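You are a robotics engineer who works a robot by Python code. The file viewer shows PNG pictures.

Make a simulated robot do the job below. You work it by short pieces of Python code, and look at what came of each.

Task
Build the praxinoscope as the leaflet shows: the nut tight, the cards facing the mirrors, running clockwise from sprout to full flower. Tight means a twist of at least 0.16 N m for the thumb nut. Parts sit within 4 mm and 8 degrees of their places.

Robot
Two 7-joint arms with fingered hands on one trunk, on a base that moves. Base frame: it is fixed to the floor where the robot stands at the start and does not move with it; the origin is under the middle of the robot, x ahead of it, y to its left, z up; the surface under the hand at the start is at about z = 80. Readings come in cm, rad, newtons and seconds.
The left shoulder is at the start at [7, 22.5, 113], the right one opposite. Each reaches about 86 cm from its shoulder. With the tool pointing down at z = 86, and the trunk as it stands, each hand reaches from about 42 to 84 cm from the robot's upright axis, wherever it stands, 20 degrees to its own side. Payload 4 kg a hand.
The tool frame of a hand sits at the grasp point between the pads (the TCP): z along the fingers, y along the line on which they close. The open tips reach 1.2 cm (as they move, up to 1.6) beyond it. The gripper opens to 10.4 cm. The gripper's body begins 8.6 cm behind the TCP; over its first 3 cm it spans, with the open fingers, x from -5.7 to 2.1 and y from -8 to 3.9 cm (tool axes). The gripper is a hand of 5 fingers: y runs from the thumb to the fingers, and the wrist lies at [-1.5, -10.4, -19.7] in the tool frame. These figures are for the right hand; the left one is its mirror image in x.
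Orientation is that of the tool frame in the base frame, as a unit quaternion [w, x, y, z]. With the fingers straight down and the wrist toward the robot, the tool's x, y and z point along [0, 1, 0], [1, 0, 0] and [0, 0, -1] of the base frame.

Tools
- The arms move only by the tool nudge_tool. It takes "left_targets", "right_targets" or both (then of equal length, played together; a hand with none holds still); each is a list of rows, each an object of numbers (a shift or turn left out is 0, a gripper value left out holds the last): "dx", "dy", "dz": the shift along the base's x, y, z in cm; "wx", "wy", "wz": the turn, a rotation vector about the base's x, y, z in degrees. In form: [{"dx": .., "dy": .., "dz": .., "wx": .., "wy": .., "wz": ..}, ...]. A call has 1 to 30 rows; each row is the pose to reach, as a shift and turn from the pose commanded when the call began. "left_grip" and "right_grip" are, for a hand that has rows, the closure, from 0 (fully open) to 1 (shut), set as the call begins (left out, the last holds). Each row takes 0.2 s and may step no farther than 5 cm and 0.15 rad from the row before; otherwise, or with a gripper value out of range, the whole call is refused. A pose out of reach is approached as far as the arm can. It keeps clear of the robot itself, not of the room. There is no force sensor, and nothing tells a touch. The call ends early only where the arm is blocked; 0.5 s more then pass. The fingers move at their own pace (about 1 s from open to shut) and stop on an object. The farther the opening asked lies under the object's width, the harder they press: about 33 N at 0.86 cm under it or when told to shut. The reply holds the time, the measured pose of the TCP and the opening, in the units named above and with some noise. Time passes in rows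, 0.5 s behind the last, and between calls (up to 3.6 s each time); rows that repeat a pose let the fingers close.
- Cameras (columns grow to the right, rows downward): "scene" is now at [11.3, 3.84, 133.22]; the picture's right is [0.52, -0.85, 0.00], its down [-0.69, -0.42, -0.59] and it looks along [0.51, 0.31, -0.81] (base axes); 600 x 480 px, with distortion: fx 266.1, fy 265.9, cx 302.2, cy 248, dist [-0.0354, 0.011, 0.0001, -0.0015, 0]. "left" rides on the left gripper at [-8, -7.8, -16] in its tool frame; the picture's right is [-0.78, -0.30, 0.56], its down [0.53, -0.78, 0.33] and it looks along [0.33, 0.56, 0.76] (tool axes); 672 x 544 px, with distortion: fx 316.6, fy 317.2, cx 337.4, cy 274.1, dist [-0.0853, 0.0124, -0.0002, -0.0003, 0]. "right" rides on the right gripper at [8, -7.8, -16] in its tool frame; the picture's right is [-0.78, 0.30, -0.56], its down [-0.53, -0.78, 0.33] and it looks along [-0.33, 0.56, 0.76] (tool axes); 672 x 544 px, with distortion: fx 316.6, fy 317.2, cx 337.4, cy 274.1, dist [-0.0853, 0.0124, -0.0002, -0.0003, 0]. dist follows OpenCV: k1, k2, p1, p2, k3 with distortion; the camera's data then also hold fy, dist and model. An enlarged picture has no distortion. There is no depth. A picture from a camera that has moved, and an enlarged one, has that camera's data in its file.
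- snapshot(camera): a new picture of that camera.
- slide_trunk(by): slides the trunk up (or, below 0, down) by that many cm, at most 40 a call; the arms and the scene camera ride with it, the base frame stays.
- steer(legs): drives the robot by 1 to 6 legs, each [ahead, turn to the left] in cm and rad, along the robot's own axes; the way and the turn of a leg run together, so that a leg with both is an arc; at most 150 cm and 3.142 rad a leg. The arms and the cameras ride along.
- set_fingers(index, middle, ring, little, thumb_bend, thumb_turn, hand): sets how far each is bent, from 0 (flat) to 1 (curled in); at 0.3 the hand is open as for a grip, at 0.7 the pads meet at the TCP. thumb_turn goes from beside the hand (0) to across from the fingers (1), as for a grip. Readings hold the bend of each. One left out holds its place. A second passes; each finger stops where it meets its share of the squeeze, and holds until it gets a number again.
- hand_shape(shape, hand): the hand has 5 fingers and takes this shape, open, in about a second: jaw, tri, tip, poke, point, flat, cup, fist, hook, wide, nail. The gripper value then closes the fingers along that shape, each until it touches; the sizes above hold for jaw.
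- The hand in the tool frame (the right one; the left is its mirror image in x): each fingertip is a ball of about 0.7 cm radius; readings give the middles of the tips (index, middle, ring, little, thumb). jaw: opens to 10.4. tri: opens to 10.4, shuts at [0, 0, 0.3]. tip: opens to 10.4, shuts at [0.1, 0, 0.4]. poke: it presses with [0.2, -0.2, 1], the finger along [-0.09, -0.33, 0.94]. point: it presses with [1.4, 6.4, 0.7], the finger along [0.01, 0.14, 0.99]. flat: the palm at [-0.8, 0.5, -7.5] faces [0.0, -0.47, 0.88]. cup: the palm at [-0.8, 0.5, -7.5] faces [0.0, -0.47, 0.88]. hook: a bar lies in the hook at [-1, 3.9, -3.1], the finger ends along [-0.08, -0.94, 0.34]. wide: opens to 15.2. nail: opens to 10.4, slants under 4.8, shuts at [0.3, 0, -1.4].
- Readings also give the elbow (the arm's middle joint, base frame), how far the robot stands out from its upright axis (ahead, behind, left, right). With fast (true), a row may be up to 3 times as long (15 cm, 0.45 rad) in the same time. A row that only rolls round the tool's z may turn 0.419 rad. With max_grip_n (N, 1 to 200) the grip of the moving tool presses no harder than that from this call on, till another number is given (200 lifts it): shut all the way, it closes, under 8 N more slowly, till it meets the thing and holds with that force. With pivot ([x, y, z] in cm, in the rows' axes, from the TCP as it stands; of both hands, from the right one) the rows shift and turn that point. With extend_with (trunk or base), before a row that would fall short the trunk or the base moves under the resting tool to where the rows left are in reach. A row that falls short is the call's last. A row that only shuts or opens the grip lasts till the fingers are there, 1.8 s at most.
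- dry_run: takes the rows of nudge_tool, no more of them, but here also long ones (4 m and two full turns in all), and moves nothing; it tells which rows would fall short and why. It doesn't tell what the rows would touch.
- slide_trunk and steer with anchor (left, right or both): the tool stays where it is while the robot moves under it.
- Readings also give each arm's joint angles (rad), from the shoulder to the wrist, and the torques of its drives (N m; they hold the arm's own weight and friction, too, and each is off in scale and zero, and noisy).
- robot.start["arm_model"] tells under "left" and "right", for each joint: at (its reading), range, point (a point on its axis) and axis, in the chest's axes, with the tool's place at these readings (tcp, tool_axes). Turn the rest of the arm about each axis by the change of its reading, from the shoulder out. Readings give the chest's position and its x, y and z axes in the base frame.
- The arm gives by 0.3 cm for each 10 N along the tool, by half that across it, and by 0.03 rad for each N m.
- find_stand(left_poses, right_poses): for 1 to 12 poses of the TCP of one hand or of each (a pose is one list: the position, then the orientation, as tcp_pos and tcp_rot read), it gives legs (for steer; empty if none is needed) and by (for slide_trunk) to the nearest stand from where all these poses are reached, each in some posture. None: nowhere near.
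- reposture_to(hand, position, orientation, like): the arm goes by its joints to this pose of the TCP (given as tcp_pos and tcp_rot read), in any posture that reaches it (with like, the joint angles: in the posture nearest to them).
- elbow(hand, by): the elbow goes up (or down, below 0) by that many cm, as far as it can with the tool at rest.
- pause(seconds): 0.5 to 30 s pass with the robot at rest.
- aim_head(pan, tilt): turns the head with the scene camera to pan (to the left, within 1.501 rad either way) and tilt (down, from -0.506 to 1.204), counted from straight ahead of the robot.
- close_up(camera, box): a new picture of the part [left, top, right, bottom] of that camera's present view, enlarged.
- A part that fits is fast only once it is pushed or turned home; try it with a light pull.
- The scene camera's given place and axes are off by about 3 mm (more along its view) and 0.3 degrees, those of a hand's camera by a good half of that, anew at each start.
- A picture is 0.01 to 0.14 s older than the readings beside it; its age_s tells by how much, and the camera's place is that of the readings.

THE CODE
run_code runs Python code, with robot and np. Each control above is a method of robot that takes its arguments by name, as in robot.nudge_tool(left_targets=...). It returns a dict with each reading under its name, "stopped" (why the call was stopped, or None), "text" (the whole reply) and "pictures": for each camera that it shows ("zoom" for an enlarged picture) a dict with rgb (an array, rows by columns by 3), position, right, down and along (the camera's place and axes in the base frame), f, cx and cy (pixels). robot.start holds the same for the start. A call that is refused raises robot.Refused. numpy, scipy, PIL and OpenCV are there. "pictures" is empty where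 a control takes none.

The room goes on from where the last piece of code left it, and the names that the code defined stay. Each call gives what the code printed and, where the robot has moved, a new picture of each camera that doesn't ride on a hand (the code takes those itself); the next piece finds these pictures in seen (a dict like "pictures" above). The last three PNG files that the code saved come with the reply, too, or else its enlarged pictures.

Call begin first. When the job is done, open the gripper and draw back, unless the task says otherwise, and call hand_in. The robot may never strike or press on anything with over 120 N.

Request:
begin()

```text
The code runs in /workdir/runs/start0.
clock: 0.0
left_tcp_pos: [40.16, 45.94, 103.69]
left_tcp_rot: [0.0, 0.707, 0.707, 0.0]
left_grip_width: 10.37
left_shape: jaw
left_bend: [0.3, 0.3, 0.3, 0.3, 0.3, 0.97]
left_fingertips: [[-0.63, 5.84, 0.37], [1.1, 5.96, 0.34], [2.79, 5.99, 0.03], [4.29, 5.64, -1.88], [0.01, -5.93, 0.18]]
left_joint angles: [0.058, 1.145, 0.672, 2.101, 1.283, -1.777, 0.248]
left_joint torques: [5.92, 13.06, 5.22, 1.05, -0.15, 0.83, 0.02]
left_elbow: [9.32, 53.13, 100.69]
right_tcp_pos: [54.65, 3.8, 105.32]
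right_tcp_rot: [0.0, 0.707, 0.707, -0.001]
right_grip_width: 10.37
right_shape: jaw
right_bend: [0.3, 0.3, 0.3, 0.3, 0.3, 0.97]
right_fingertips: [[0.58, 5.89, 0.28], [-1.13, 5.88, 0.31], [-2.79, 5.96, 0.02], [-4.33, 5.68, -1.94], [0.06, -5.85, 0.15]]
right_joint angles: [1.662, 0.201, -1.304, 1.655, -2.107, 1.737, -1.808]
right_joint torques: [16.94, 1.26, 7.09, -0.82, -0.4, -0.08, -0.07]
right_elbow: [39.47, -27.36, 116.66]
trunk travel left (down, up): [-62.5, 31.5]
robot x, y, heading: [-0.08, 0.15, 0.002]
stands out: [62.2, 27.0, 60.1, 33.5]
chest position: [-0.0, -0.03, 113.02]
chest axes: [[1.0, 0.0, -0.0002], [0.0, 1.0, -0.0002], [0.0002, 0.0002, 1.0]]
head pan, tilt: [0.546, 0.935]
at 0 s; pictures: scene
```

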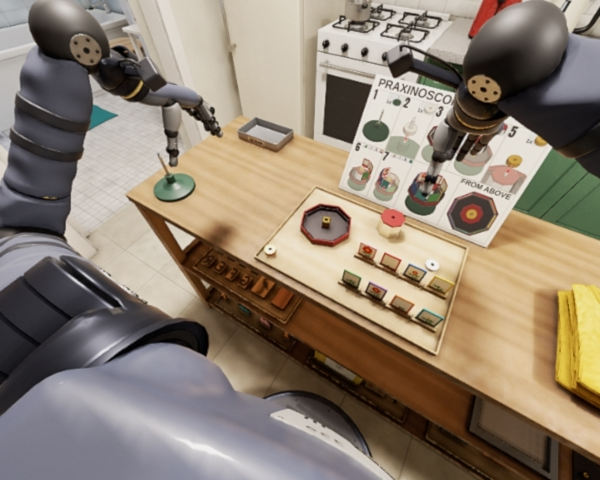

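```python
import numpy as np, json
from PIL import Image
print(robot.start.keys())
print(robot.start['arm_model'])
p=robot.start['pictures']['scene']
print({k:v for k,v in p.items() if k!='rgb'})
r=robot.close_up(camera='scene',box=[330,60,570,252])
print(r['text'])
r=robot.close_up(camera='scene',box=[250,175,480,360])
r=robot.close_up(camera='scene',box=[120,100,300,244])
```

```text
dict_keys(['stopped', 'text', 'clock', 'left_tcp_pos', 'left_tcp_rot', 'left_grip_width', 'left_shape', 'left_bend', 'left_fingertips', 'left_joint angles', 'left_joint torques', 'left_elbow', 'right_tcp_pos', 'right_tcp_rot', 'right_grip_width', 'right_shape', 'right_bend', 'right_fingertips', 'right_joint angles', 'right_joint torques', 'right_elbow', 'trunk travel left (down, up)', 'robot x, y, heading', 'stands out', 'chest position', 'chest axes', 'head pan, tilt', 'pictures', 'arm_model'])
{'left': {'at': [0.05725, 1.14529, 0.67125, 2.10173, 1.28334, -1.77744, 0.24749], 'range': [[-1.15192, 2.96706], [-0.40143, 2.56563], [-2.56563, 2.56563], [0.03491, 2.51327], [-2.86234, 2.86234], [-2.00713, 2.00713], [-3.00197, 3.00197]], 'point': [[6.98, 15.48, 0.01], [6.98, 22.48, 0.01], [7.22, 31.5, -4.06], [9.26, 53.05, -12.36], [16.35, 52.5, -5.16], [29.72, 47.44, 10.34], [33.03, 47.44, 5.94]], 'axis': [[0.0, -1.0, -0.0002], [0.9984, 0.0, 0.0573], [-0.0237, -0.9109, 0.4118], [0.6618, -0.323, -0.6765], [-0.6342, 0.24, -0.735], [-0.1957, -0.9695, -0.1477], [-0.602, -0.0001, 0.7985]], 'slides': [False, False, False, False, False, False, False], 'tcp': [40.17, 45.95, -9.39], 'tool_axes': [[0.0, 1.0, 0.0002], [1.0, 0.0, 0.0002], [0.0002, 0.0002, -1.0]]}, 'right': {'at': [1.66208, 0.20159, -1.30394, 1.6551, -2.10679, 1.73713, -1.80816], 'range': [[-1.15192, 2.96706], [-0.40143, 2.56563], [-2.56563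, 2.56563], [0.03491, 2.51327], [-2.86234, 2.86234], [-2.00713, 2.00713], [-3.00197, 3.00197]], 'point': [[6.98, -15.52, 0.0], [6.98, -22.52, 0.0], [16.64, -24.5, 0.89], [39.52, -27.24, 3.52], [42.34, -17.97, 6.44], [44.14, 2.24, 12.17], [47.45, 2.24, 7.78]], 'axis': [[0.0, -1.0, -0.0002], [0.0914, 0.0002, -0.9958], [0.9757, -0.2002, 0.0895], [-0.1407, -0.2585, 0.9557], [0.0855, 0.9585, 0.2718], [-0.7762, 0.2351, -0.5851], [0.6019, 0.0001, -0.7985]], 'slides': [False, False, False, False, False, False, False], 'tcp': [54.59, 3.74, -7.55], 'tool_axes': [[0.0, 1.0, 0.0001], [1.0, 0.0, 0.0002], [0.0002, 0.0001, -1.0]]}}
{'position': array([ 11.3 ,   3.84, 133.22]), 'right': array([ 5.200e-01, -8.542e-01,  1.000e-04]), 'down': array([-0.688 , -0.4189, -0.5926]), 'along': array([ 0.5063,  0.3081, -0.8055]), 'f': 266.1, 'cx': 302.2, 'cy': 248.0, 'fy': 265.9, 'dist': array([-0.0354,  0.011 ,  0.0001, -0.0015,  0.    ]), 'model': 'radial', 'age_s': 0.052}
2.41 times; it has an f, cx and cy of its own
at 0 s; pictures: 002_zoom.png, 003_zoom.png, 004_zoom.png
```

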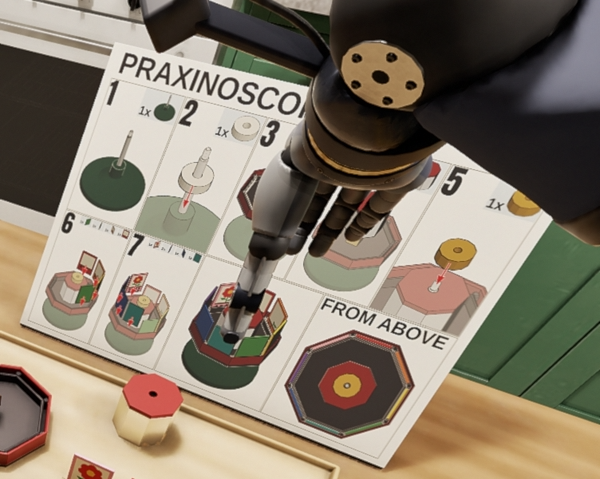

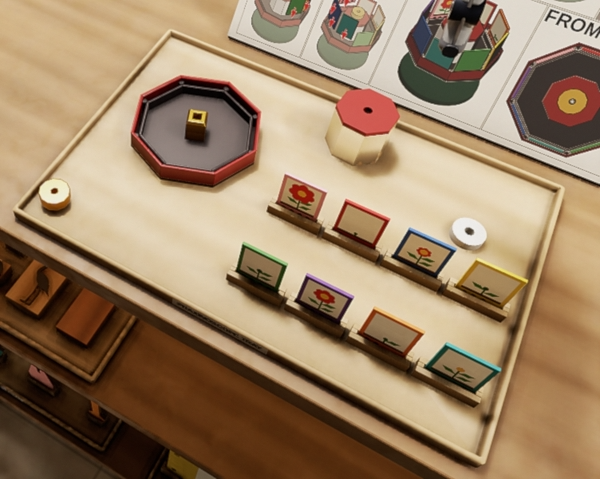

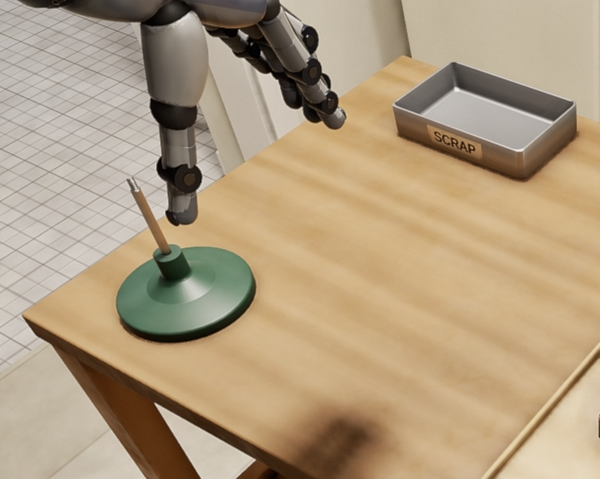

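```python
import cv2, time
from scipy.spatial.transform import Rotation as Rot
np.set_printoptions(precision=3,suppress=True,linewidth=150)
S={'last':robot.start}
def q2R(q): return Rot.from_quat([q[1],q[2],q[3],q[0]]).as_matrix()
def R2q(R):
    q=Rot.from_matrix(R).as_quat(); return [float(q[3]),float(q[0]),float(q[1]),float(q[2])]
def camK(p):
    return np.array([[p['f'],0,p['cx']],[0,p.get('fy',p['f']),p['cy']],[0,0,1.]]), np.array(p.get('dist',np.zeros(5)),float)
def camR(p): return np.array([p['right'],p['down'],p['along']],float)
def ray(p,u,v):
    K,d=camK(p)
    x=cv2.undistortPointsIter(np.array([[[u,v]]],float),K,d,None,None,(cv2.TERM_CRITERIA_COUNT|cv2.TERM_CRITERIA_EPS,50,1e-9))[0,0]
    r=camR(p).T@np.array([x[0],x[1],1.]); return np.array(p['position'],float), r/np.linalg.norm(r)
def onz(p,u,v,z):
    o,r=ray(p,u,v); return o+r*(z-o[2])/r[2]
def proj(p,X):
    X=np.atleast_2d(np.array(X,float)); K,d=camK(p)
    Xc=(X-np.array(p['position']))@camR(p).T
    uv,_=cv2.projectPoints(Xc,np.zeros(3),np.zeros(3),K,d); return uv[:,0,:]
def tri(obs):
    A=np.zeros((3,3));b=np.zeros(3);rs=[]
    for p,u,v in obs:
        o,r=ray(p,u,v);M=np.eye(3)-np.outer(r,r);A+=M;b+=M@o;rs.append((o,M))
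    X=np.linalg.solve(A,b); return X,[float(np.linalg.norm(M@(X-o))) for o,M in rs]
def save(p,name,scale=1):
    a=p['rgb'] if isinstance(p,dict) else p
    im=Image.fromarray(np.asarray(a).astype(np.uint8))
    if scale!=1: im=im.resize((int(im.width*scale),int(im.height*scale)),Image.LANCZOS)
    im.save(name)
def snap(c):
    r=robot.snapshot(camera=c); return r['pictures'][c]
def zoom(c,box):
    r=robot.close_up(camera=c,box=[int(b) for b in box]); return r['pictures']['zoom']
r=robot.snapshot(camera='right'); print(r['text']); print(r.keys())
pr=r['pictures']['right']; pl=snap('left')
save(pr,'a.png'); save(pl,'b.png')
```

```text
taken
dict_keys(['stopped', 'text', 'taken', 'pictures'])
at 0 s; pictures: a.png, b.png
```

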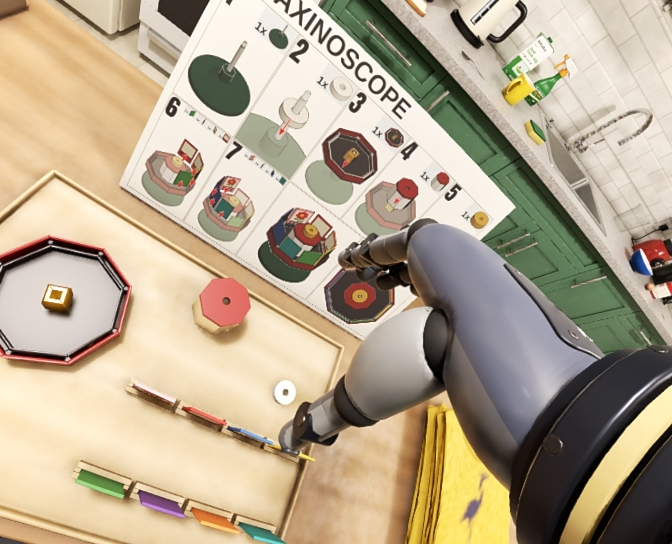

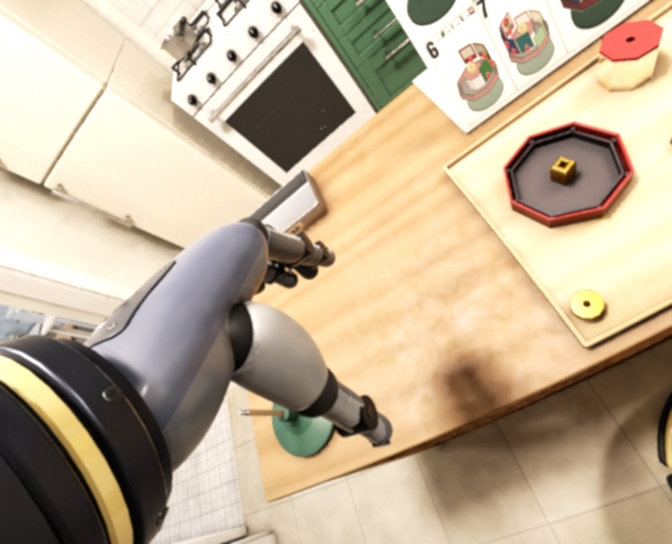

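```python
z1=zoom('right',[160,0,370,190]); z2=zoom('right',[300,100,510,270]); z3=zoom('right',[130,90,300,250])
```

```text
at 0 s; pictures: 007_zoom.png, 008_zoom.png, 009_zoom.png
```

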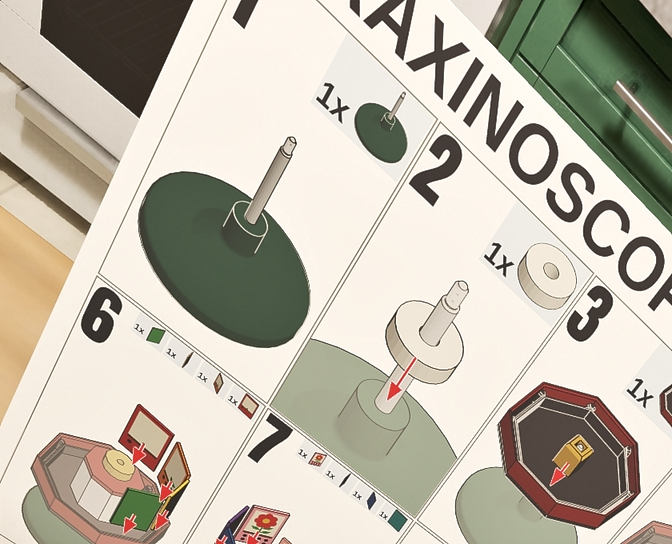

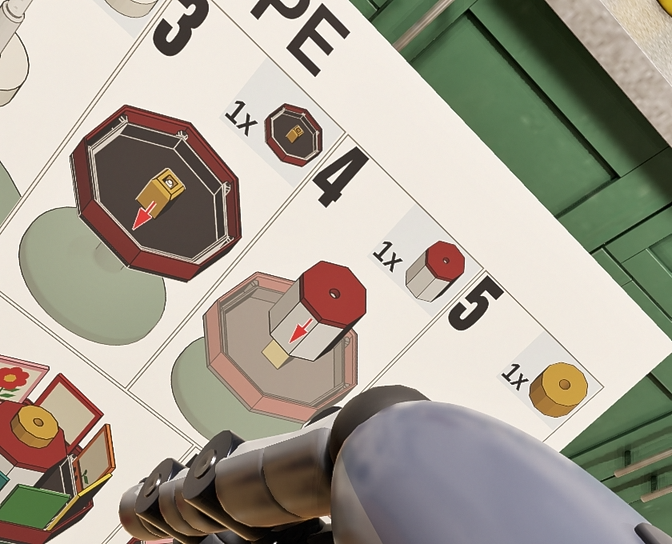

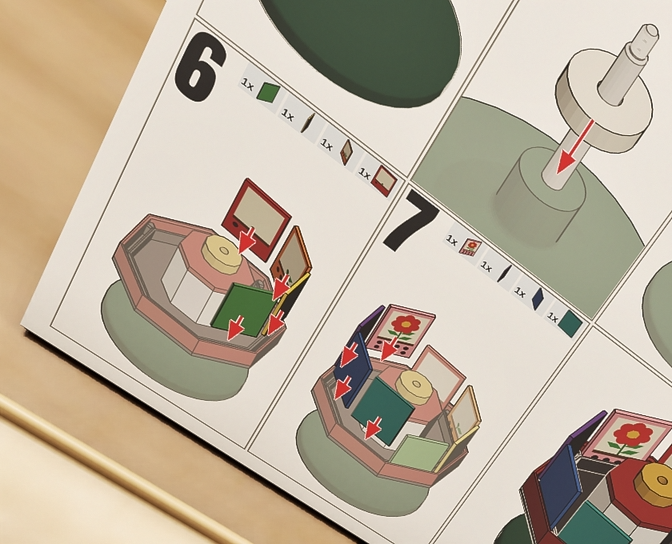

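```python
z1=zoom('right',[245,195,355,290]); z2=zoom('scene',[335,235,460,335]); z3=zoom('right',[0,220,150,370])
```

```text
at 0 s; pictures: 010_zoom.png, 011_zoom.png, 012_zoom.png
```

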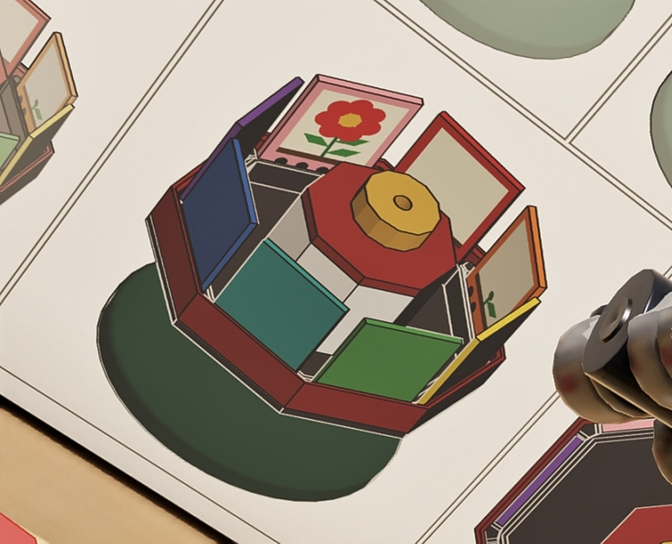

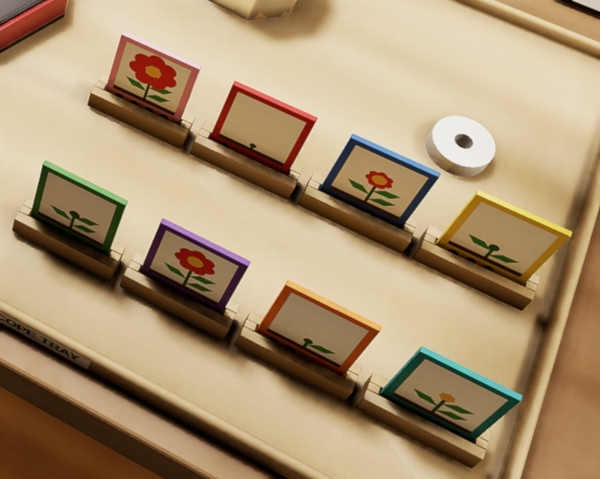

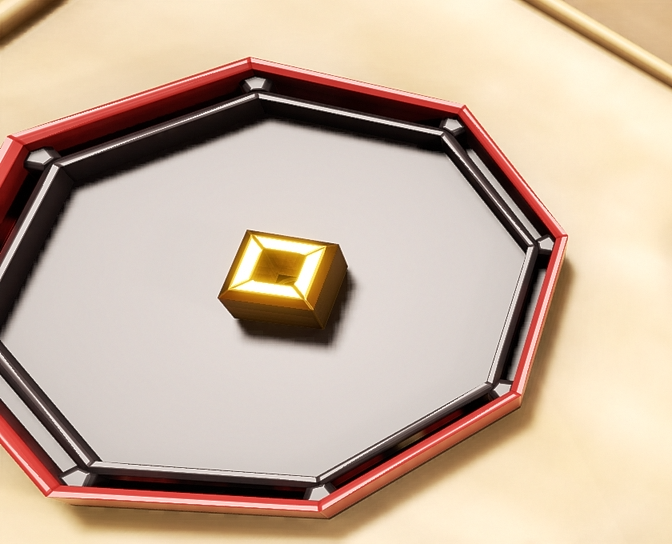

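```python
ps=robot.start['pictures']['scene']
for n,obs in dict(prism=[(ps,392.5,217.5),(pr,226.5,300),(pl,630.5,39.5)],
  hub=[(ps,326,219.5),(pr,57,294),(pl,563.5,165)],
  nut=[(ps,270.5,249),(pl,588,303.5)],
  washer=[(ps,432.5,264),(pr,285,392)],
  tip=[(ps,158.5,153),(pl,241,413)],
  traycorner=[(ps,316,187),(pr,54,172),(pl,446,167)]).items():
    print(n,tri(obs))
for n,uv in dict(tablecorner=(127,195),tc2=(241,116),base=(174,187),t1=(256,258),t2=(436,354),t3=(468,246),leaf1=(339,188),leaf2=(488,247),edge=(600,455)).items():
    print(n,onz(ps,*uv,80))
z=zoom('left',[230,370,350,467]); z=zoom('left',[550,270,630,335]); z=zoom('scene',[135,140,210,205])
```

```text
prism (array([61.329,  8.039, 84.953]), [0.05946686434543676, 0.22617266662047975, 0.22985879114821564])
hub (array([53.583, 22.544, 83.024]), [0.09058799504168018, 0.24194100522482279, 0.18743104418041454])
nut (array([39.587, 30.063, 81.382]), [0.06457279981763929, 0.0645727998176276])
washer (array([55.503, -4.717, 81.675]), [0.02005301579961329, 0.02005301579961351])
tip (array([43.792, 68.19 , 92.317]), [0.26608107480134796, 0.26608107480137494])
traycorner (array([65.6  , 32.339, 80.688]), [0.22606626471414704, 0.22325296172885517, 0.2288458979008781])
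tablecorner [34.489 78.454 80.   ]
tc2 [87.746 78.749 80.   ]
base [44.189 69.074 80.   ]
t1 [36.38  32.172 80.   ]
t2 [ 36.439 -11.32   80.   ]
t3 [ 67.159 -11.388  80.   ]
leaf1 [69.499 26.38  80.   ]
leaf2 [ 69.535 -15.895  80.   ]
edge [ 34.392 -38.392  80.   ]
at 0 s; pictures: 013_zoom.png, 014_zoom.png, 015_zoom.png
```

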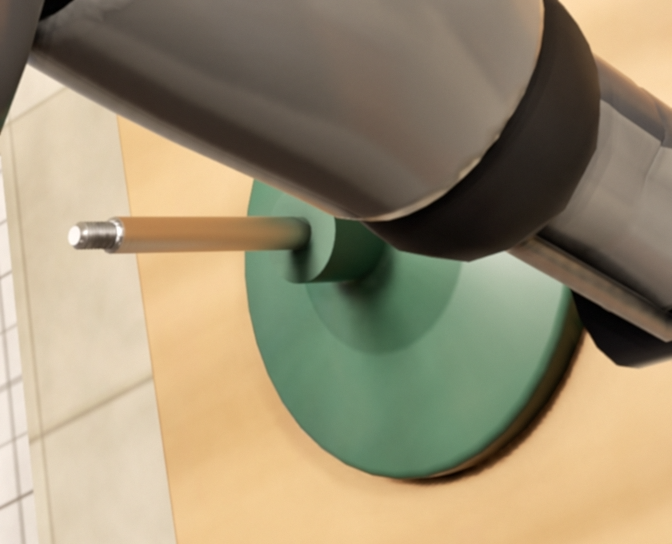

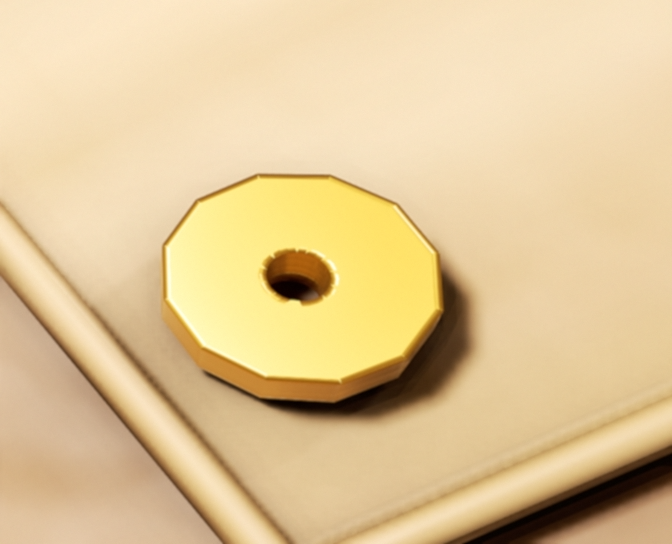

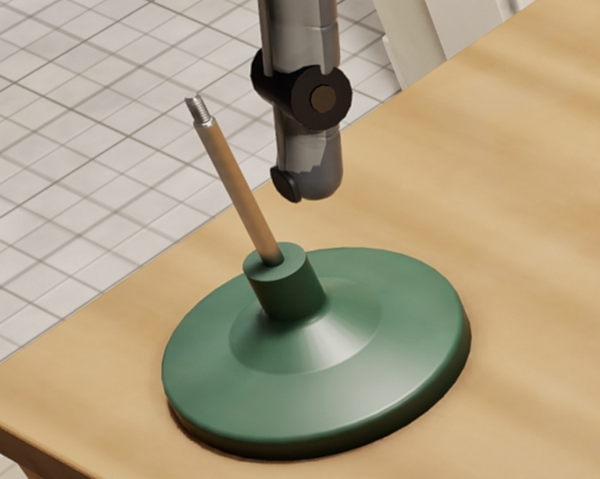

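```python
r=robot.aim_head(pan=1.45,tilt=0.7); print(r['text']); save(r['pictures']['scene'],'a.png')
r=robot.aim_head(pan=-1.2,tilt=0.7); save(r['pictures']['scene'],'b.png')
r=robot.aim_head(pan=0,tilt=0.9)
D=[0,0.7071,0.7071,0]
def Rz(a): return Rot.from_euler('z',a,degrees=True).as_matrix()
R0=q2R(D)
def Q(yaw): return R2q(Rz(yaw)@R0)
print(robot.find_stand(right_poses=[[43.8,68.2,88]+Q(45),[43.8,68.2,100]+Q(45),[42,-8,84]+Q(0),[55.5,-4.7,81]+Q(0),[61,8,84]+Q(0)])['text'])
print(robot.find_stand(left_poses=[[43.8,68.2,88]+Q(0),[43.8,68.2,100]+Q(0),[42,-8,84]+Q(0),[55.5,-4.7,81]+Q(0),[61,8,84]+Q(0)])['text'])
```

```text
clock: 1.6
left_tcp_pos: [40.16, 45.94, 103.69]
left_tcp_rot: [0.0, 0.707, 0.707, 0.0]
left_grip_width: 10.37
left_shape: jaw
left_bend: [0.3, 0.3, 0.3, 0.3, 0.3, 0.97]
left_fingertips: [[-0.63, 5.84, 0.37], [1.1, 5.96, 0.34], [2.79, 5.99, 0.03], [4.29, 5.64, -1.88], [0.01, -5.93, 0.18]]
left_joint angles: [0.058, 1.145, 0.672, 2.101, 1.283, -1.777, 0.248]
left_joint torques: [6.18, 13.11, 5.55, 0.35, -0.25, 0.77, -0.03]
left_elbow: [9.32, 53.13, 100.69]
right_tcp_pos: [54.65, 3.8, 105.33]
right_tcp_rot: [0.0, 0.707, 0.707, -0.001]
right_grip_width: 10.37
right_shape: jaw
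right_bend: [0.3, 0.3, 0.3, 0.3, 0.3, 0.97]
right_fingertips: [[0.58, 5.89, 0.28], [-1.13, 5.88, 0.31], [-2.79, 5.96, 0.02], [-4.33, 5.68, -1.94], [0.06, -5.85, 0.15]]
right_joint angles: [1.662, 0.201, -1.304, 1.655, -2.107, 1.737, -1.808]
right_joint torques: [16.51, 1.27, 7.25, -0.58, -0.4, -0.1, -0.07]
right_elbow: [39.47, -27.36, 116.66]
trunk travel left (down, up): [-62.5, 31.5]
robot x, y, heading: [-0.08, 0.15, 0.002]
stands out: [62.2, 27.0, 60.1, 33.5]
chest position: [-0.0, -0.03, 113.02]
chest axes: [[1.0, 0.0, -0.0001], [0.0, 1.0, -0.0002], [0.0001, 0.0002, 1.0]]
head pan, tilt: [1.45, 0.7]
Traceback (most recent call last):
  File "code6", line 2, in <module>
    r=robot.aim_head(pan=1.45,tilt=0.7); print(r['text']); save(r['pictures']['scene'],'a.png')
                                                                ~~~~~~~~~~~~~^^^^^^^^^
KeyError: 'scene'
at 2 s; pictures: scene
```

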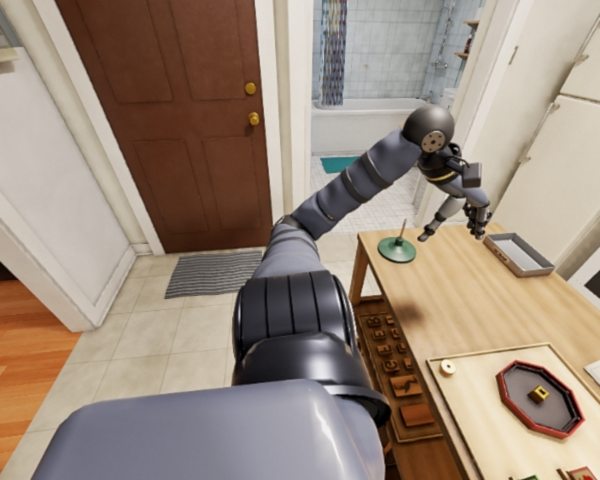

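```python
r=robot.aim_head(pan=-1.3,tilt=0.7); save(snap('scene'),'b.png')
r=robot.aim_head(pan=0,tilt=0.9)
D=[0,0.7071,0.7071,0]
def Rz(a): return Rot.from_euler('z',a,degrees=True).as_matrix()
R0=q2R(D)
def Q(yaw): return R2q(Rz(yaw)@R0)
print(robot.find_stand(right_poses=[[43.8,68.2,88]+Q(45),[43.8,68.2,100]+Q(45),[42,-8,84]+Q(0),[55.5,-4.7,81]+Q(0),[61,8,84]+Q(0)])['text'])
print(robot.find_stand(left_poses=[[43.8,68.2,88]+Q(0),[43.8,68.2,100]+Q(0),[42,-8,84]+Q(0),[55.5,-4.7,81]+Q(0),[61,8,84]+Q(0)])['text'])
```

```text
legs: [[0.0, -1.571], [-45.0, 0.0], [0.0, 1.571]]
by: 0.0
legs: [[0.0, -1.571], [-7.5, 0.0], [0.0, 1.309]]
by: 0.0
at 6 s; pictures: scene, b.png
```

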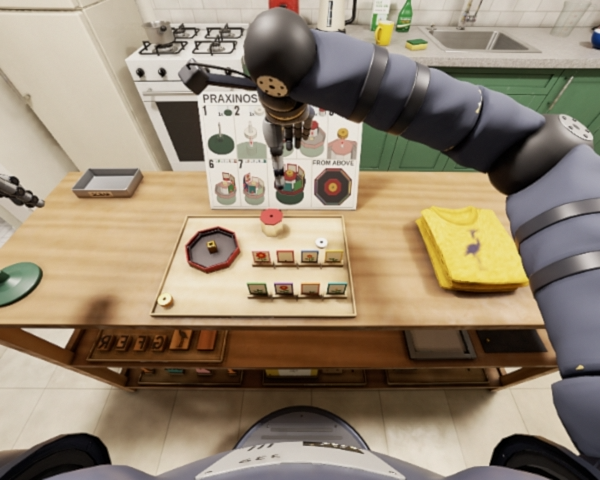

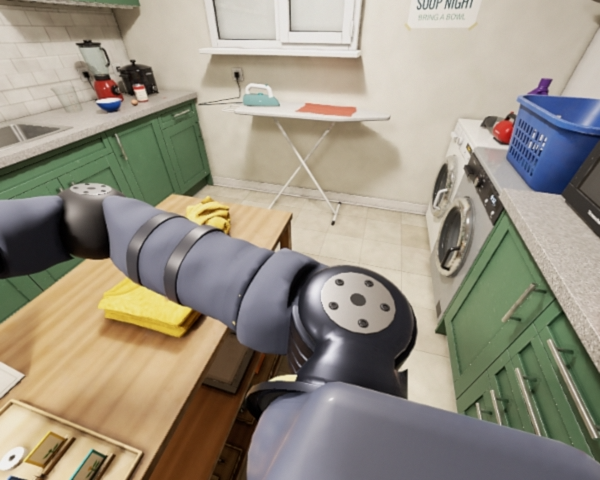

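```python
ps0=seen['scene']
zc1=zoom('scene',[243,235,303,305]); zc2=zoom('scene',[293,235,353,305]); zc3=zoom('scene',[305,150,365,215])
```

```text
at 6 s; pictures: 024_zoom.png, 025_zoom.png, 026_zoom.png
```

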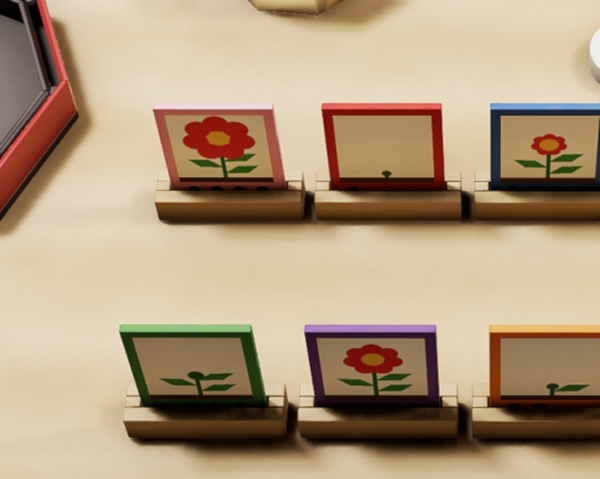

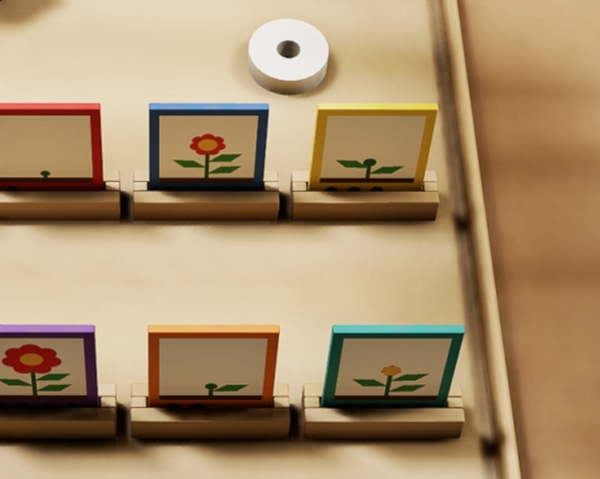

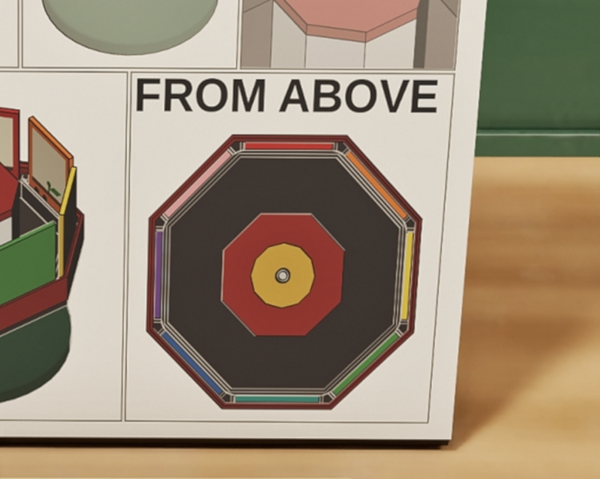

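```python
from scipy.optimize import least_squares
AM=robot.start['arm_model']
def fk(h,q,full=False):
    m=AM[h]; R=np.eye(3); t=np.zeros(3); pts=[];axs=[]
    for i in range(7):
        a=np.array(m['axis'][i]);a=a/np.linalg.norm(a); p=np.array(m['point'][i])
        pts.append(R@p+t); axs.append(R@a)
        Ri=Rot.from_rotvec(a*(q[i]-m['at'][i])).as_matrix()
        t=R@(p-Ri@p)+t; R=R@Ri
    P=R@np.array(m['tcp'])+t; T=R@np.array(m['tool_axes']).T
    return (P,T,np.array(pts),np.array(axs)) if full else (P,T)
def jac(h,q):
    P,T,pts,axs=fk(h,q,True)
    return np.vstack([np.cross(axs,P-pts).T,axs.T]),P,T,pts
def ik(h,P,T,q0,iters=60):
    rg=np.array(AM[h]['range']);q=np.array(q0,float);mid=rg.mean(1);sp=(rg[:,1]-rg[:,0])/2
    W=np.diag([1,1,1,30,30,30.])
    for k in range(iters):
        J,p,t,pts=jac(h,q)
        e=np.r_[P-p,Rot.from_matrix(T@t.T).as_rotvec()]
        Jw=W@J; Ji=Jw.T@np.linalg.inv(Jw@Jw.T+1.0*np.eye(6))
        g=-((q-mid)/sp)**5/sp*0.3
        dq=Ji@(W@e)+(np.eye(7)-np.linalg.pinv(Jw)@Jw)@g*(k<iters-8)
        dq*=min(1,0.3/np.abs(dq).max()) if np.abs(dq).max()>0 else 1
        q=np.clip(q+dq,rg[:,0]+.02,rg[:,1]-.02)
    J,p,t,pts=jac(h,q)
    err=np.linalg.norm(P-p)+30*np.linalg.norm(Rot.from_matrix(T@t.T).as_rotvec())
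    return q,err,np.minimum(q-rg[:,0],rg[:,1]-q).min(),pts
for h in ['right','left']:
  for ch in [(-3,45,113),(-3,45,125),(-3,35,120)]:
    print(h,ch)
    for nm,P in dict(base=(43.8,68.2,92),card=(42,-8,85),card2=(42,13,85),nut=(39.6,30,81.5),washer=(55.5,-4.7,81.5)).items():
        if h=='left' and nm not in('base','nut'): continue
        out=[]
        for yaw in range(-120,151,30):
            q,e,mg,pts=ik(h,np.array(P)-ch,Rz(yaw)@R0,AM[h]['at'],40)
            out.append('%d:%s'%(yaw,'%.2f/%d'%(mg,pts[3][2]+ch[2]) if e<0.3 else '--'))
        print('  ',nm,' '.join(out))
```

```text
right (-3, 45, 113)
   base -120:-- -90:-- -60:-- -30:-- 0:0.04/116 30:0.20/115 60:0.31/114 90:-- 120:-- 150:--
   card -120:0.16/112 -90:0.33/111 -60:0.52/111 -30:0.58/113 0:0.03/114 30:-- 60:-- 90:-- 120:-- 150:--
   card2 -120:0.20/116 -90:0.21/115 -60:0.27/111 -30:0.22/109 0:0.25/110 30:0.04/111 60:-- 90:-- 120:-- 150:--
   nut -120:0.30/115 -90:0.33/117 -60:0.34/116 -30:0.24/112 0:0.16/106 30:0.21/105 60:-- 90:-- 120:-- 150:--
   washer -120:0.30/109 -90:0.46/109 -60:0.54/108 -30:0.61/108 0:0.08/109 30:-- 60:-- 90:-- 120:-- 150:--
right (-3, 45, 125)
   base -120:-- -90:-- -60:-- -30:-- 0:0.02/118 30:0.19/118 60:0.28/119 90:-- 120:-- 150:--
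   card -120:0.38/118 -90:0.51/119 -60:0.32/120 -30:0.30/122 0:0.18/123 30:-- 60:-- 90:-- 120:-- 150:--
   card2 -120:0.28/119 -90:0.31/119 -60:0.34/117 -30:0.09/116 0:0.13/117 30:0.22/120 60:-- 90:-- 120:-- 150:--
   nut -120:0.32/116 -90:0.33/117 -60:0.35/117 -30:0.19/115 0:-- 30:0.09/110 60:0.19/118 90:-- 120:-- 150:--
   washer -120:0.50/114 -90:0.64/115 -60:0.44/116 -30:0.46/116 0:0.04/117 30:-- 60:-- 90:-- 120:-- 150:--
right (-3, 35, 120)
   base -120:-- -90:-- -60:-- -30:-- 0:-- 30:-- 60:-- 90:-- 120:-- 150:--
   card -120:0.23/117 -90:0.31/115 -60:0.36/115 -30:0.28/117 0:0.53/118 30:-- 60:-- 90:-- 120:-- 150:--
   card2 -120:0.28/119 -90:0.30/119 -60:0.31/117 -30:0.27/113 0:0.18/111 30:0.36/113 60:-- 90:-- 120:-- 150:--
   nut -120:0.28/115 -90:0.30/116 -60:0.34/117 -30:0.40/115 0:0.17/111 30:0.14/107 60:0.40/111 90:-- 120:-- 150:--
   washer -120:0.32/113 -90:0.46/113 -60:0.47/113 -30:0.37/112 0:0.60/113 30:-- 60:-- 90:-- 120:-- 150:--
left (-3, 45, 113)
   base -120:0.33/106 -90:0.53/102 -60:0.49/101 -30:0.30/101 0:0.20/103 30:0.18/107 60:0.14/117 90:0.15/121 120:-- 150:--
   nut -120:0.43/98 -90:0.52/95 -60:0.53/94 -30:0.44/94 0:0.21/97 30:0.05/102 60:-- 90:-- 120:-- 150:--
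left (-3, 45, 125)
   base -120:0.42/111 -90:0.62/108 -60:0.58/105 -30:0.40/104 0:0.30/104 30:0.21/103 60:-- 90:-- 120:-- 150:--
   nut -120:0.36/104 -90:0.47/101 -60:0.49/98 -30:0.42/98 0:0.28/98 30:0.11/99 60:-- 90:-- 120:-- 150:--
left (-3, 35, 120)
   base -120:0.29/110 -90:0.50/108 -60:0.68/105 -30:0.47/104 0:0.32/105 30:0.29/106 60:0.07/109 90:0.03/116 120:0.02/118 150:--
   nut -120:0.66/99 -90:0.74/96 -60:0.63/94 -30:0.56/93 0:0.28/92 30:-- 60:-- 90:-- 120:-- 150:--
at 6 s; pictures: none, as the robot has not moved
```

```python
def st(r,keys=('robot x, y, heading','chest position','left_tcp_pos','right_tcp_pos')):
    S['last']=r
    print('stopped:',r['stopped'],{k:r[k] for k in keys if k in r})
r=robot.slide_trunk(by=8); st(r)
r=robot.steer(legs=[[0,-1.571]]); st(r)
r=robot.aim_head(pan=-1.45,tilt=0.8); st(r)
```

```text
stopped: None {'robot x, y, heading': [-0.08, 0.15, 0.002], 'chest position': [0.02, -0.04, 121.1], 'left_tcp_pos': [40.26, 46.1, 111.45], 'right_tcp_pos': [54.7, 3.79, 113.44]}
stopped: None {'robot x, y, heading': [-0.02, 0.05, -1.57], 'chest position': [-0.03, -0.02, 120.92], 'left_tcp_pos': [46.06, -40.13, 111.63], 'right_tcp_pos': [3.92, -54.69, 113.54]}
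stopped: None {'robot x, y, heading': [-0.02, 0.05, -1.568], 'chest position': [-0.01, -0.02, 120.91], 'left_tcp_pos': [46.08, -40.11, 111.64], 'right_tcp_pos': [3.95, -54.68, 113.54]}
at 14 s; pictures: scene
```

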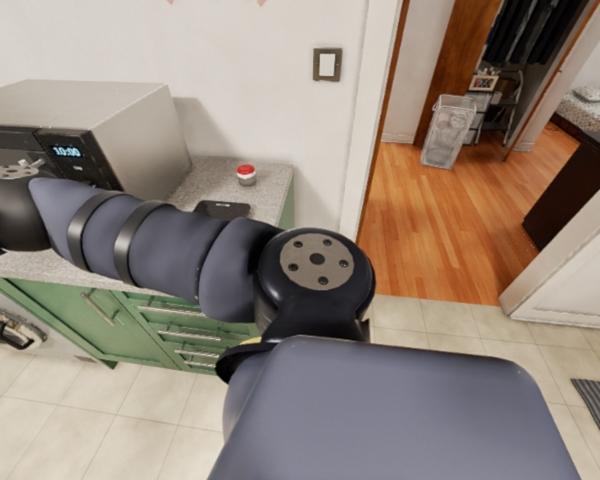

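```python
print(onz(seen['scene'],110,368,0))
r=robot.steer(legs=[[-44,0],[0,1.571]]); st(r)
r=robot.steer(legs=[[-3,0]]); st(r)
r=robot.aim_head(pan=0,tilt=0.9); print(r['text'])
```

```text
[ -45.558 -112.242    0.   ]
stopped: None {'robot x, y, heading': [0.0, 44.09, 0.016], 'chest position': [-0.02, 44.13, 120.91], 'left_tcp_pos': [39.52, 90.59, 111.47], 'right_tcp_pos': [54.53, 48.64, 113.42]}
stopped: None {'robot x, y, heading': [-3.13, 43.82, 0.013], 'chest position': [-3.21, 44.01, 121.05], 'left_tcp_pos': [36.15, 90.62, 111.69], 'right_tcp_pos': [51.3, 48.57, 113.58]}
clock: 24.4
left_tcp_pos: [36.42, 90.58, 111.55]
left_tcp_rot: [0.001, 0.702, 0.713, 0.0]
left_grip_width: 10.38
left_shape: jaw
left_bend: [0.3, 0.3, 0.3, 0.3, 0.3, 0.97]
left_fingertips: [[-0.63, 5.84, 0.37], [1.1, 5.96, 0.34], [2.79, 5.99, 0.03], [4.29, 5.64, -1.88], [0.01, -5.93, 0.18]]
left_joint angles: [0.058, 1.143, 0.672, 2.103, 1.283, -1.78, 0.248]
left_joint torques: [5.91, 12.63, 5.51, 0.89, -0.18, 0.74, 0.06]
left_elbow: [5.36, 97.38, 108.59]
right_tcp_pos: [51.61, 48.67, 113.44]
right_tcp_rot: [0.0, 0.701, 0.713, 0.0]
right_grip_width: 10.36
right_shape: jaw
right_bend: [0.3, 0.3, 0.3, 0.3, 0.3, 0.97]
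right_fingertips: [[0.58, 5.89, 0.28], [-1.13, 5.88, 0.31], [-2.79, 5.96, 0.02], [-4.33, 5.68, -1.94], [0.06, -5.85, 0.15]]
right_joint angles: [1.663, 0.201, -1.306, 1.655, -2.107, 1.737, -1.808]
right_joint torques: [16.66, 1.27, 7.65, -0.81, -0.45, -0.06, -0.05]
right_elbow: [37.2, 17.49, 124.37]
trunk travel left (down, up): [-70.5, 23.5]
robot x, y, heading: [-3.12, 43.82, 0.013]
stands out: [62.2, 27.0, 60.1, 33.5]
chest position: [-3.06, 43.95, 120.99]
chest axes: [[0.9999, 0.0156, -0.0001], [-0.0156, 0.9999, -0.0002], [0.0001, 0.0002, 1.0]]
head pan, tilt: [0.0, 0.902]
at 24 s; pictures: scene
```

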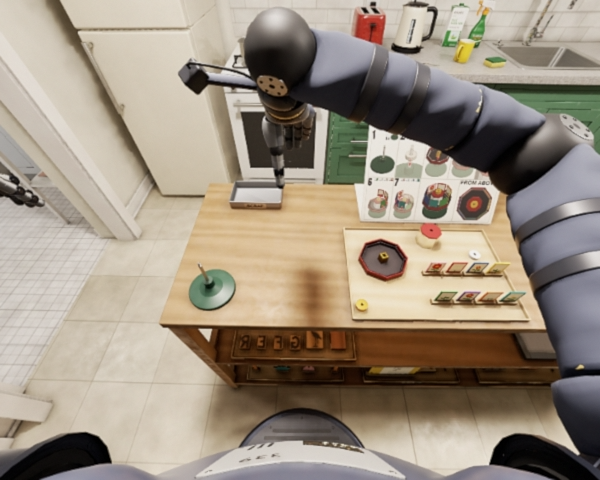

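```python
from scipy.spatial.transform import Slerp
C={}
LOG=[]
def meas(h,r=None):
    r=r or S['last']; return np.array(r[h+'_tcp_pos'],float), q2R(r[h+'_tcp_rot'])
def fkm(h,r=None):
    r=r or S['last']; P,T=fk(h,r[h+'_joint angles']); A=np.array(r['chest axes']).T
    return np.array(r['chest position'])+A@P, A@T
def sync(h): C[h]=meas(h)
S['last']=r
sync('left');sync('right')
def rowof(P0,R0_,P,R):
    d=P-P0; w=Rot.from_matrix(R@R0_.T).as_rotvec(degrees=True)
    return dict(dx=float(d[0]),dy=float(d[1]),dz=float(d[2]),wx=float(w[0]),wy=float(w[1]),wz=float(w[2]))
def interp(P0,Ra,P,R,step=3.,astep=0.11):
    w=Rot.from_matrix(R@Ra.T).as_rotvec()
    n=int(max(1,np.ceil(np.linalg.norm(P-P0)/step-1e-6),np.ceil(np.linalg.norm(w)/astep-1e-6)))
    return [(P0+(P-P0)*k/n,Rot.from_rotvec(w*k/n).as_matrix()@Ra) for k in range(1,n+1)]
def report(h,r):
    P,R=meas(h,r); e=P-C[h][0]; w=Rot.from_matrix(R@C[h][1].T).as_rotvec(degrees=True)
    print(h,'cmd',np.round(C[h][0],2),'meas-cmd',np.round(e,2),'rot',np.round(w,1),'w',r[h+'_grip_width'],'q',np.round(r[h+'_joint angles'],2),'STOP '+str(r['stopped']) if r['stopped'] else '')
def play(h,poses,grip=None,force=None,quiet=False):
    while poses:
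        ch,poses=poses[:30],poses[30:]
        kw={h+'_targets':[rowof(*C[h],P,R) for P,R in ch]}
        if grip is not None: kw[h+'_grip']=float(grip)
        if force is not None: kw['max_grip_n']=force
        r=robot.nudge_tool(**kw); S['last']=r; grip=None
        C[h]=(ch[-1][0].copy(),ch[-1][1].copy())
        LOG.append((h,C[h],meas(h,r),fkm(h,r)))
        if r['stopped']:
            report(h,r); print(r['text'][:400]); sync(h); raise RuntimeError('stopped')
    if not quiet: report(h,r)
    return r
def go(h,P=None,R=None,d=None,step=3.,astep=0.11,grip=None,force=None,hold=0,quiet=False):
    P0,Ra=C[h]
    P=P0.copy() if P is None else np.array(P,float)
    if d is not None: P=P+np.array(d,float)
    R=Ra if R is None else (Y(R) if np.isscalar(R) else R)
    ps=interp(P0,Ra,P,R,step,astep)+[(P,R)]*hold
    return play(h,ps,grip,force,quiet)
def Y(yaw): return Rz(yaw)@R0
def dry(h,way):
    P0,Ra=C[h]
    rows=[rowof(P0,Ra,np.array(P,float),Y(R) if np.isscalar(R) else R) for P,R in way]
    r=robot.dry_run(**{h+'_targets':rows}); print(r['text']); return r
dry('right',[([50,25,105],0),([52,-3,100],-30),([55.5,-4.7,81],-30),([52,-3,100],-30),([46,40,103],10),([43.8,68.2,100],45),([43.8,68.2,86],45),([43.8,68.2,92],60),([43.8,68.2,92],15)])
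dry('right',[([50,25,105],0),([42,-8,95],0),([42,-8,84],0),([42,14,95],0),([42,14,84],0)])
```

```text
every row is in reach
right fingertips at the last pose, as now bent (base frame): [[49.2, 70.2, 91.7], [49.7, 68.6, 91.6], [50.1, 67.0, 92.0], [50.3, 65.5, 93.9], [38.0, 66.6, 91.8]]
every row is in reach
right fingertips at the last pose, as now bent (base frame): [[47.7, 14.5, 83.7], [47.8, 12.8, 83.6], [47.8, 11.1, 84.0], [47.6, 9.7, 85.9], [36.0, 14.0, 83.8]]
at 24 s; pictures: scene
```

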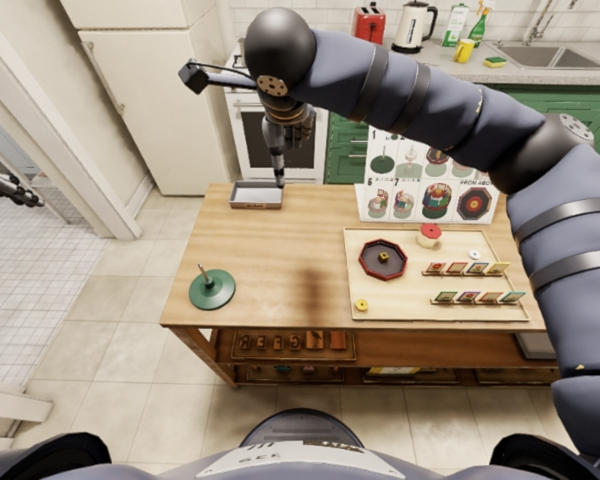

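```python
def Rax(ax,a): return Rot.from_rotvec(np.array(ax,float)/np.linalg.norm(ax)*a,degrees=True).as_matrix()
V=[]
def view(h):
    p=snap(h); p['cmd']=(C[h][0].copy(),C[h][1].copy()); p['meas']=meas(h); p['fk']=fkm(h); p['h']=h; return p
for P,R in [([50,30,104],Y(0)),([52,15,98],Y(0)),([52,5,96],Y(-30)),([50,-3,96],Y(0)),([50,5,97],Y(-60)),([48,15,98],Y(-90)),([50,12,98],Y(-30)),([52,10,98],Rax([0,1,0],-20)@Y(-15))]:
    go('right',P,R,hold=1); V.append(view('right'))
def sheet(ps,name,cols=2,scale=1):
    ims=[np.asarray(p['rgb'] if isinstance(p,dict) else p) for p in ps]
    H=max(i.shape[0] for i in ims);W=max(i.shape[1] for i in ims)
    rows=int(np.ceil(len(ims)/cols)); a=np.zeros((H*rows,W*cols,3),np.uint8)
    for k,i in enumerate(ims): a[(k//cols)*H:(k//cols)*H+i.shape[0],(k%cols)*W:(k%cols)*W+i.shape[1]]=i
    save(a,name,scale)
sheet(V[:4],'a.png');sheet(V[4:],'b.png')
```

```text
right cmd [ 50.  30. 104.] meas-cmd [-0.24  0.07 -0.28] rot [ 0.  -0.2  0. ] w 10.36 q [ 1.46  0.81 -1.35  2.09 -2.2   1.53 -1.88] 
right cmd [52. 15. 98.] meas-cmd [-0.41 -0.15 -0.22] rot [ 0.  -0.2  0. ] w 10.36 q [ 1.3   1.19 -1.36  2.   -2.18  1.15 -2.21] 
right cmd [52.  5. 96.] meas-cmd [-0.02 -0.07  0.02] rot [0. 0. 0.] w 10.36 q [ 1.25  1.25 -1.35  1.91 -2.31  1.31 -1.85] 
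right cmd [50. -3. 96.] meas-cmd [ 0.06 -0.19  0.06] rot [0.1 0.1 0.2] w 10.36 q [ 1.21  1.48 -1.34  1.74 -1.84  0.83 -2.78] 
right cmd [50.  5. 97.] meas-cmd [-0.01 -0.15 -0.02] rot [ 0.1 -0.3 -0.3] w 10.36 q [ 1.22  1.13 -1.29  1.92 -2.36  1.74 -1.37] 
right cmd [48. 15. 98.] meas-cmd [-0.05  0.03 -0.05] rot [-0.1 -0.2 -0.1] w 10.36 q [ 1.56  0.79 -1.68  1.82 -1.95  2.01 -0.58] 
right cmd [50. 12. 98.] meas-cmd [-0.11  0.03 -0.03] rot [0.  0.  0.3] w 10.36 q [ 1.75  1.13 -1.91  2.06 -2.25  1.35 -1.55] 
right cmd [52. 10. 98.] meas-cmd [-0.06 -0.02  0.13] rot [ 0.2 -0.1  0. ] w 10.36 q [ 1.64  1.34 -1.95  2.16 -2.78  0.98 -1.52]
at 39 s; pictures: scene, a.png, b.png
```

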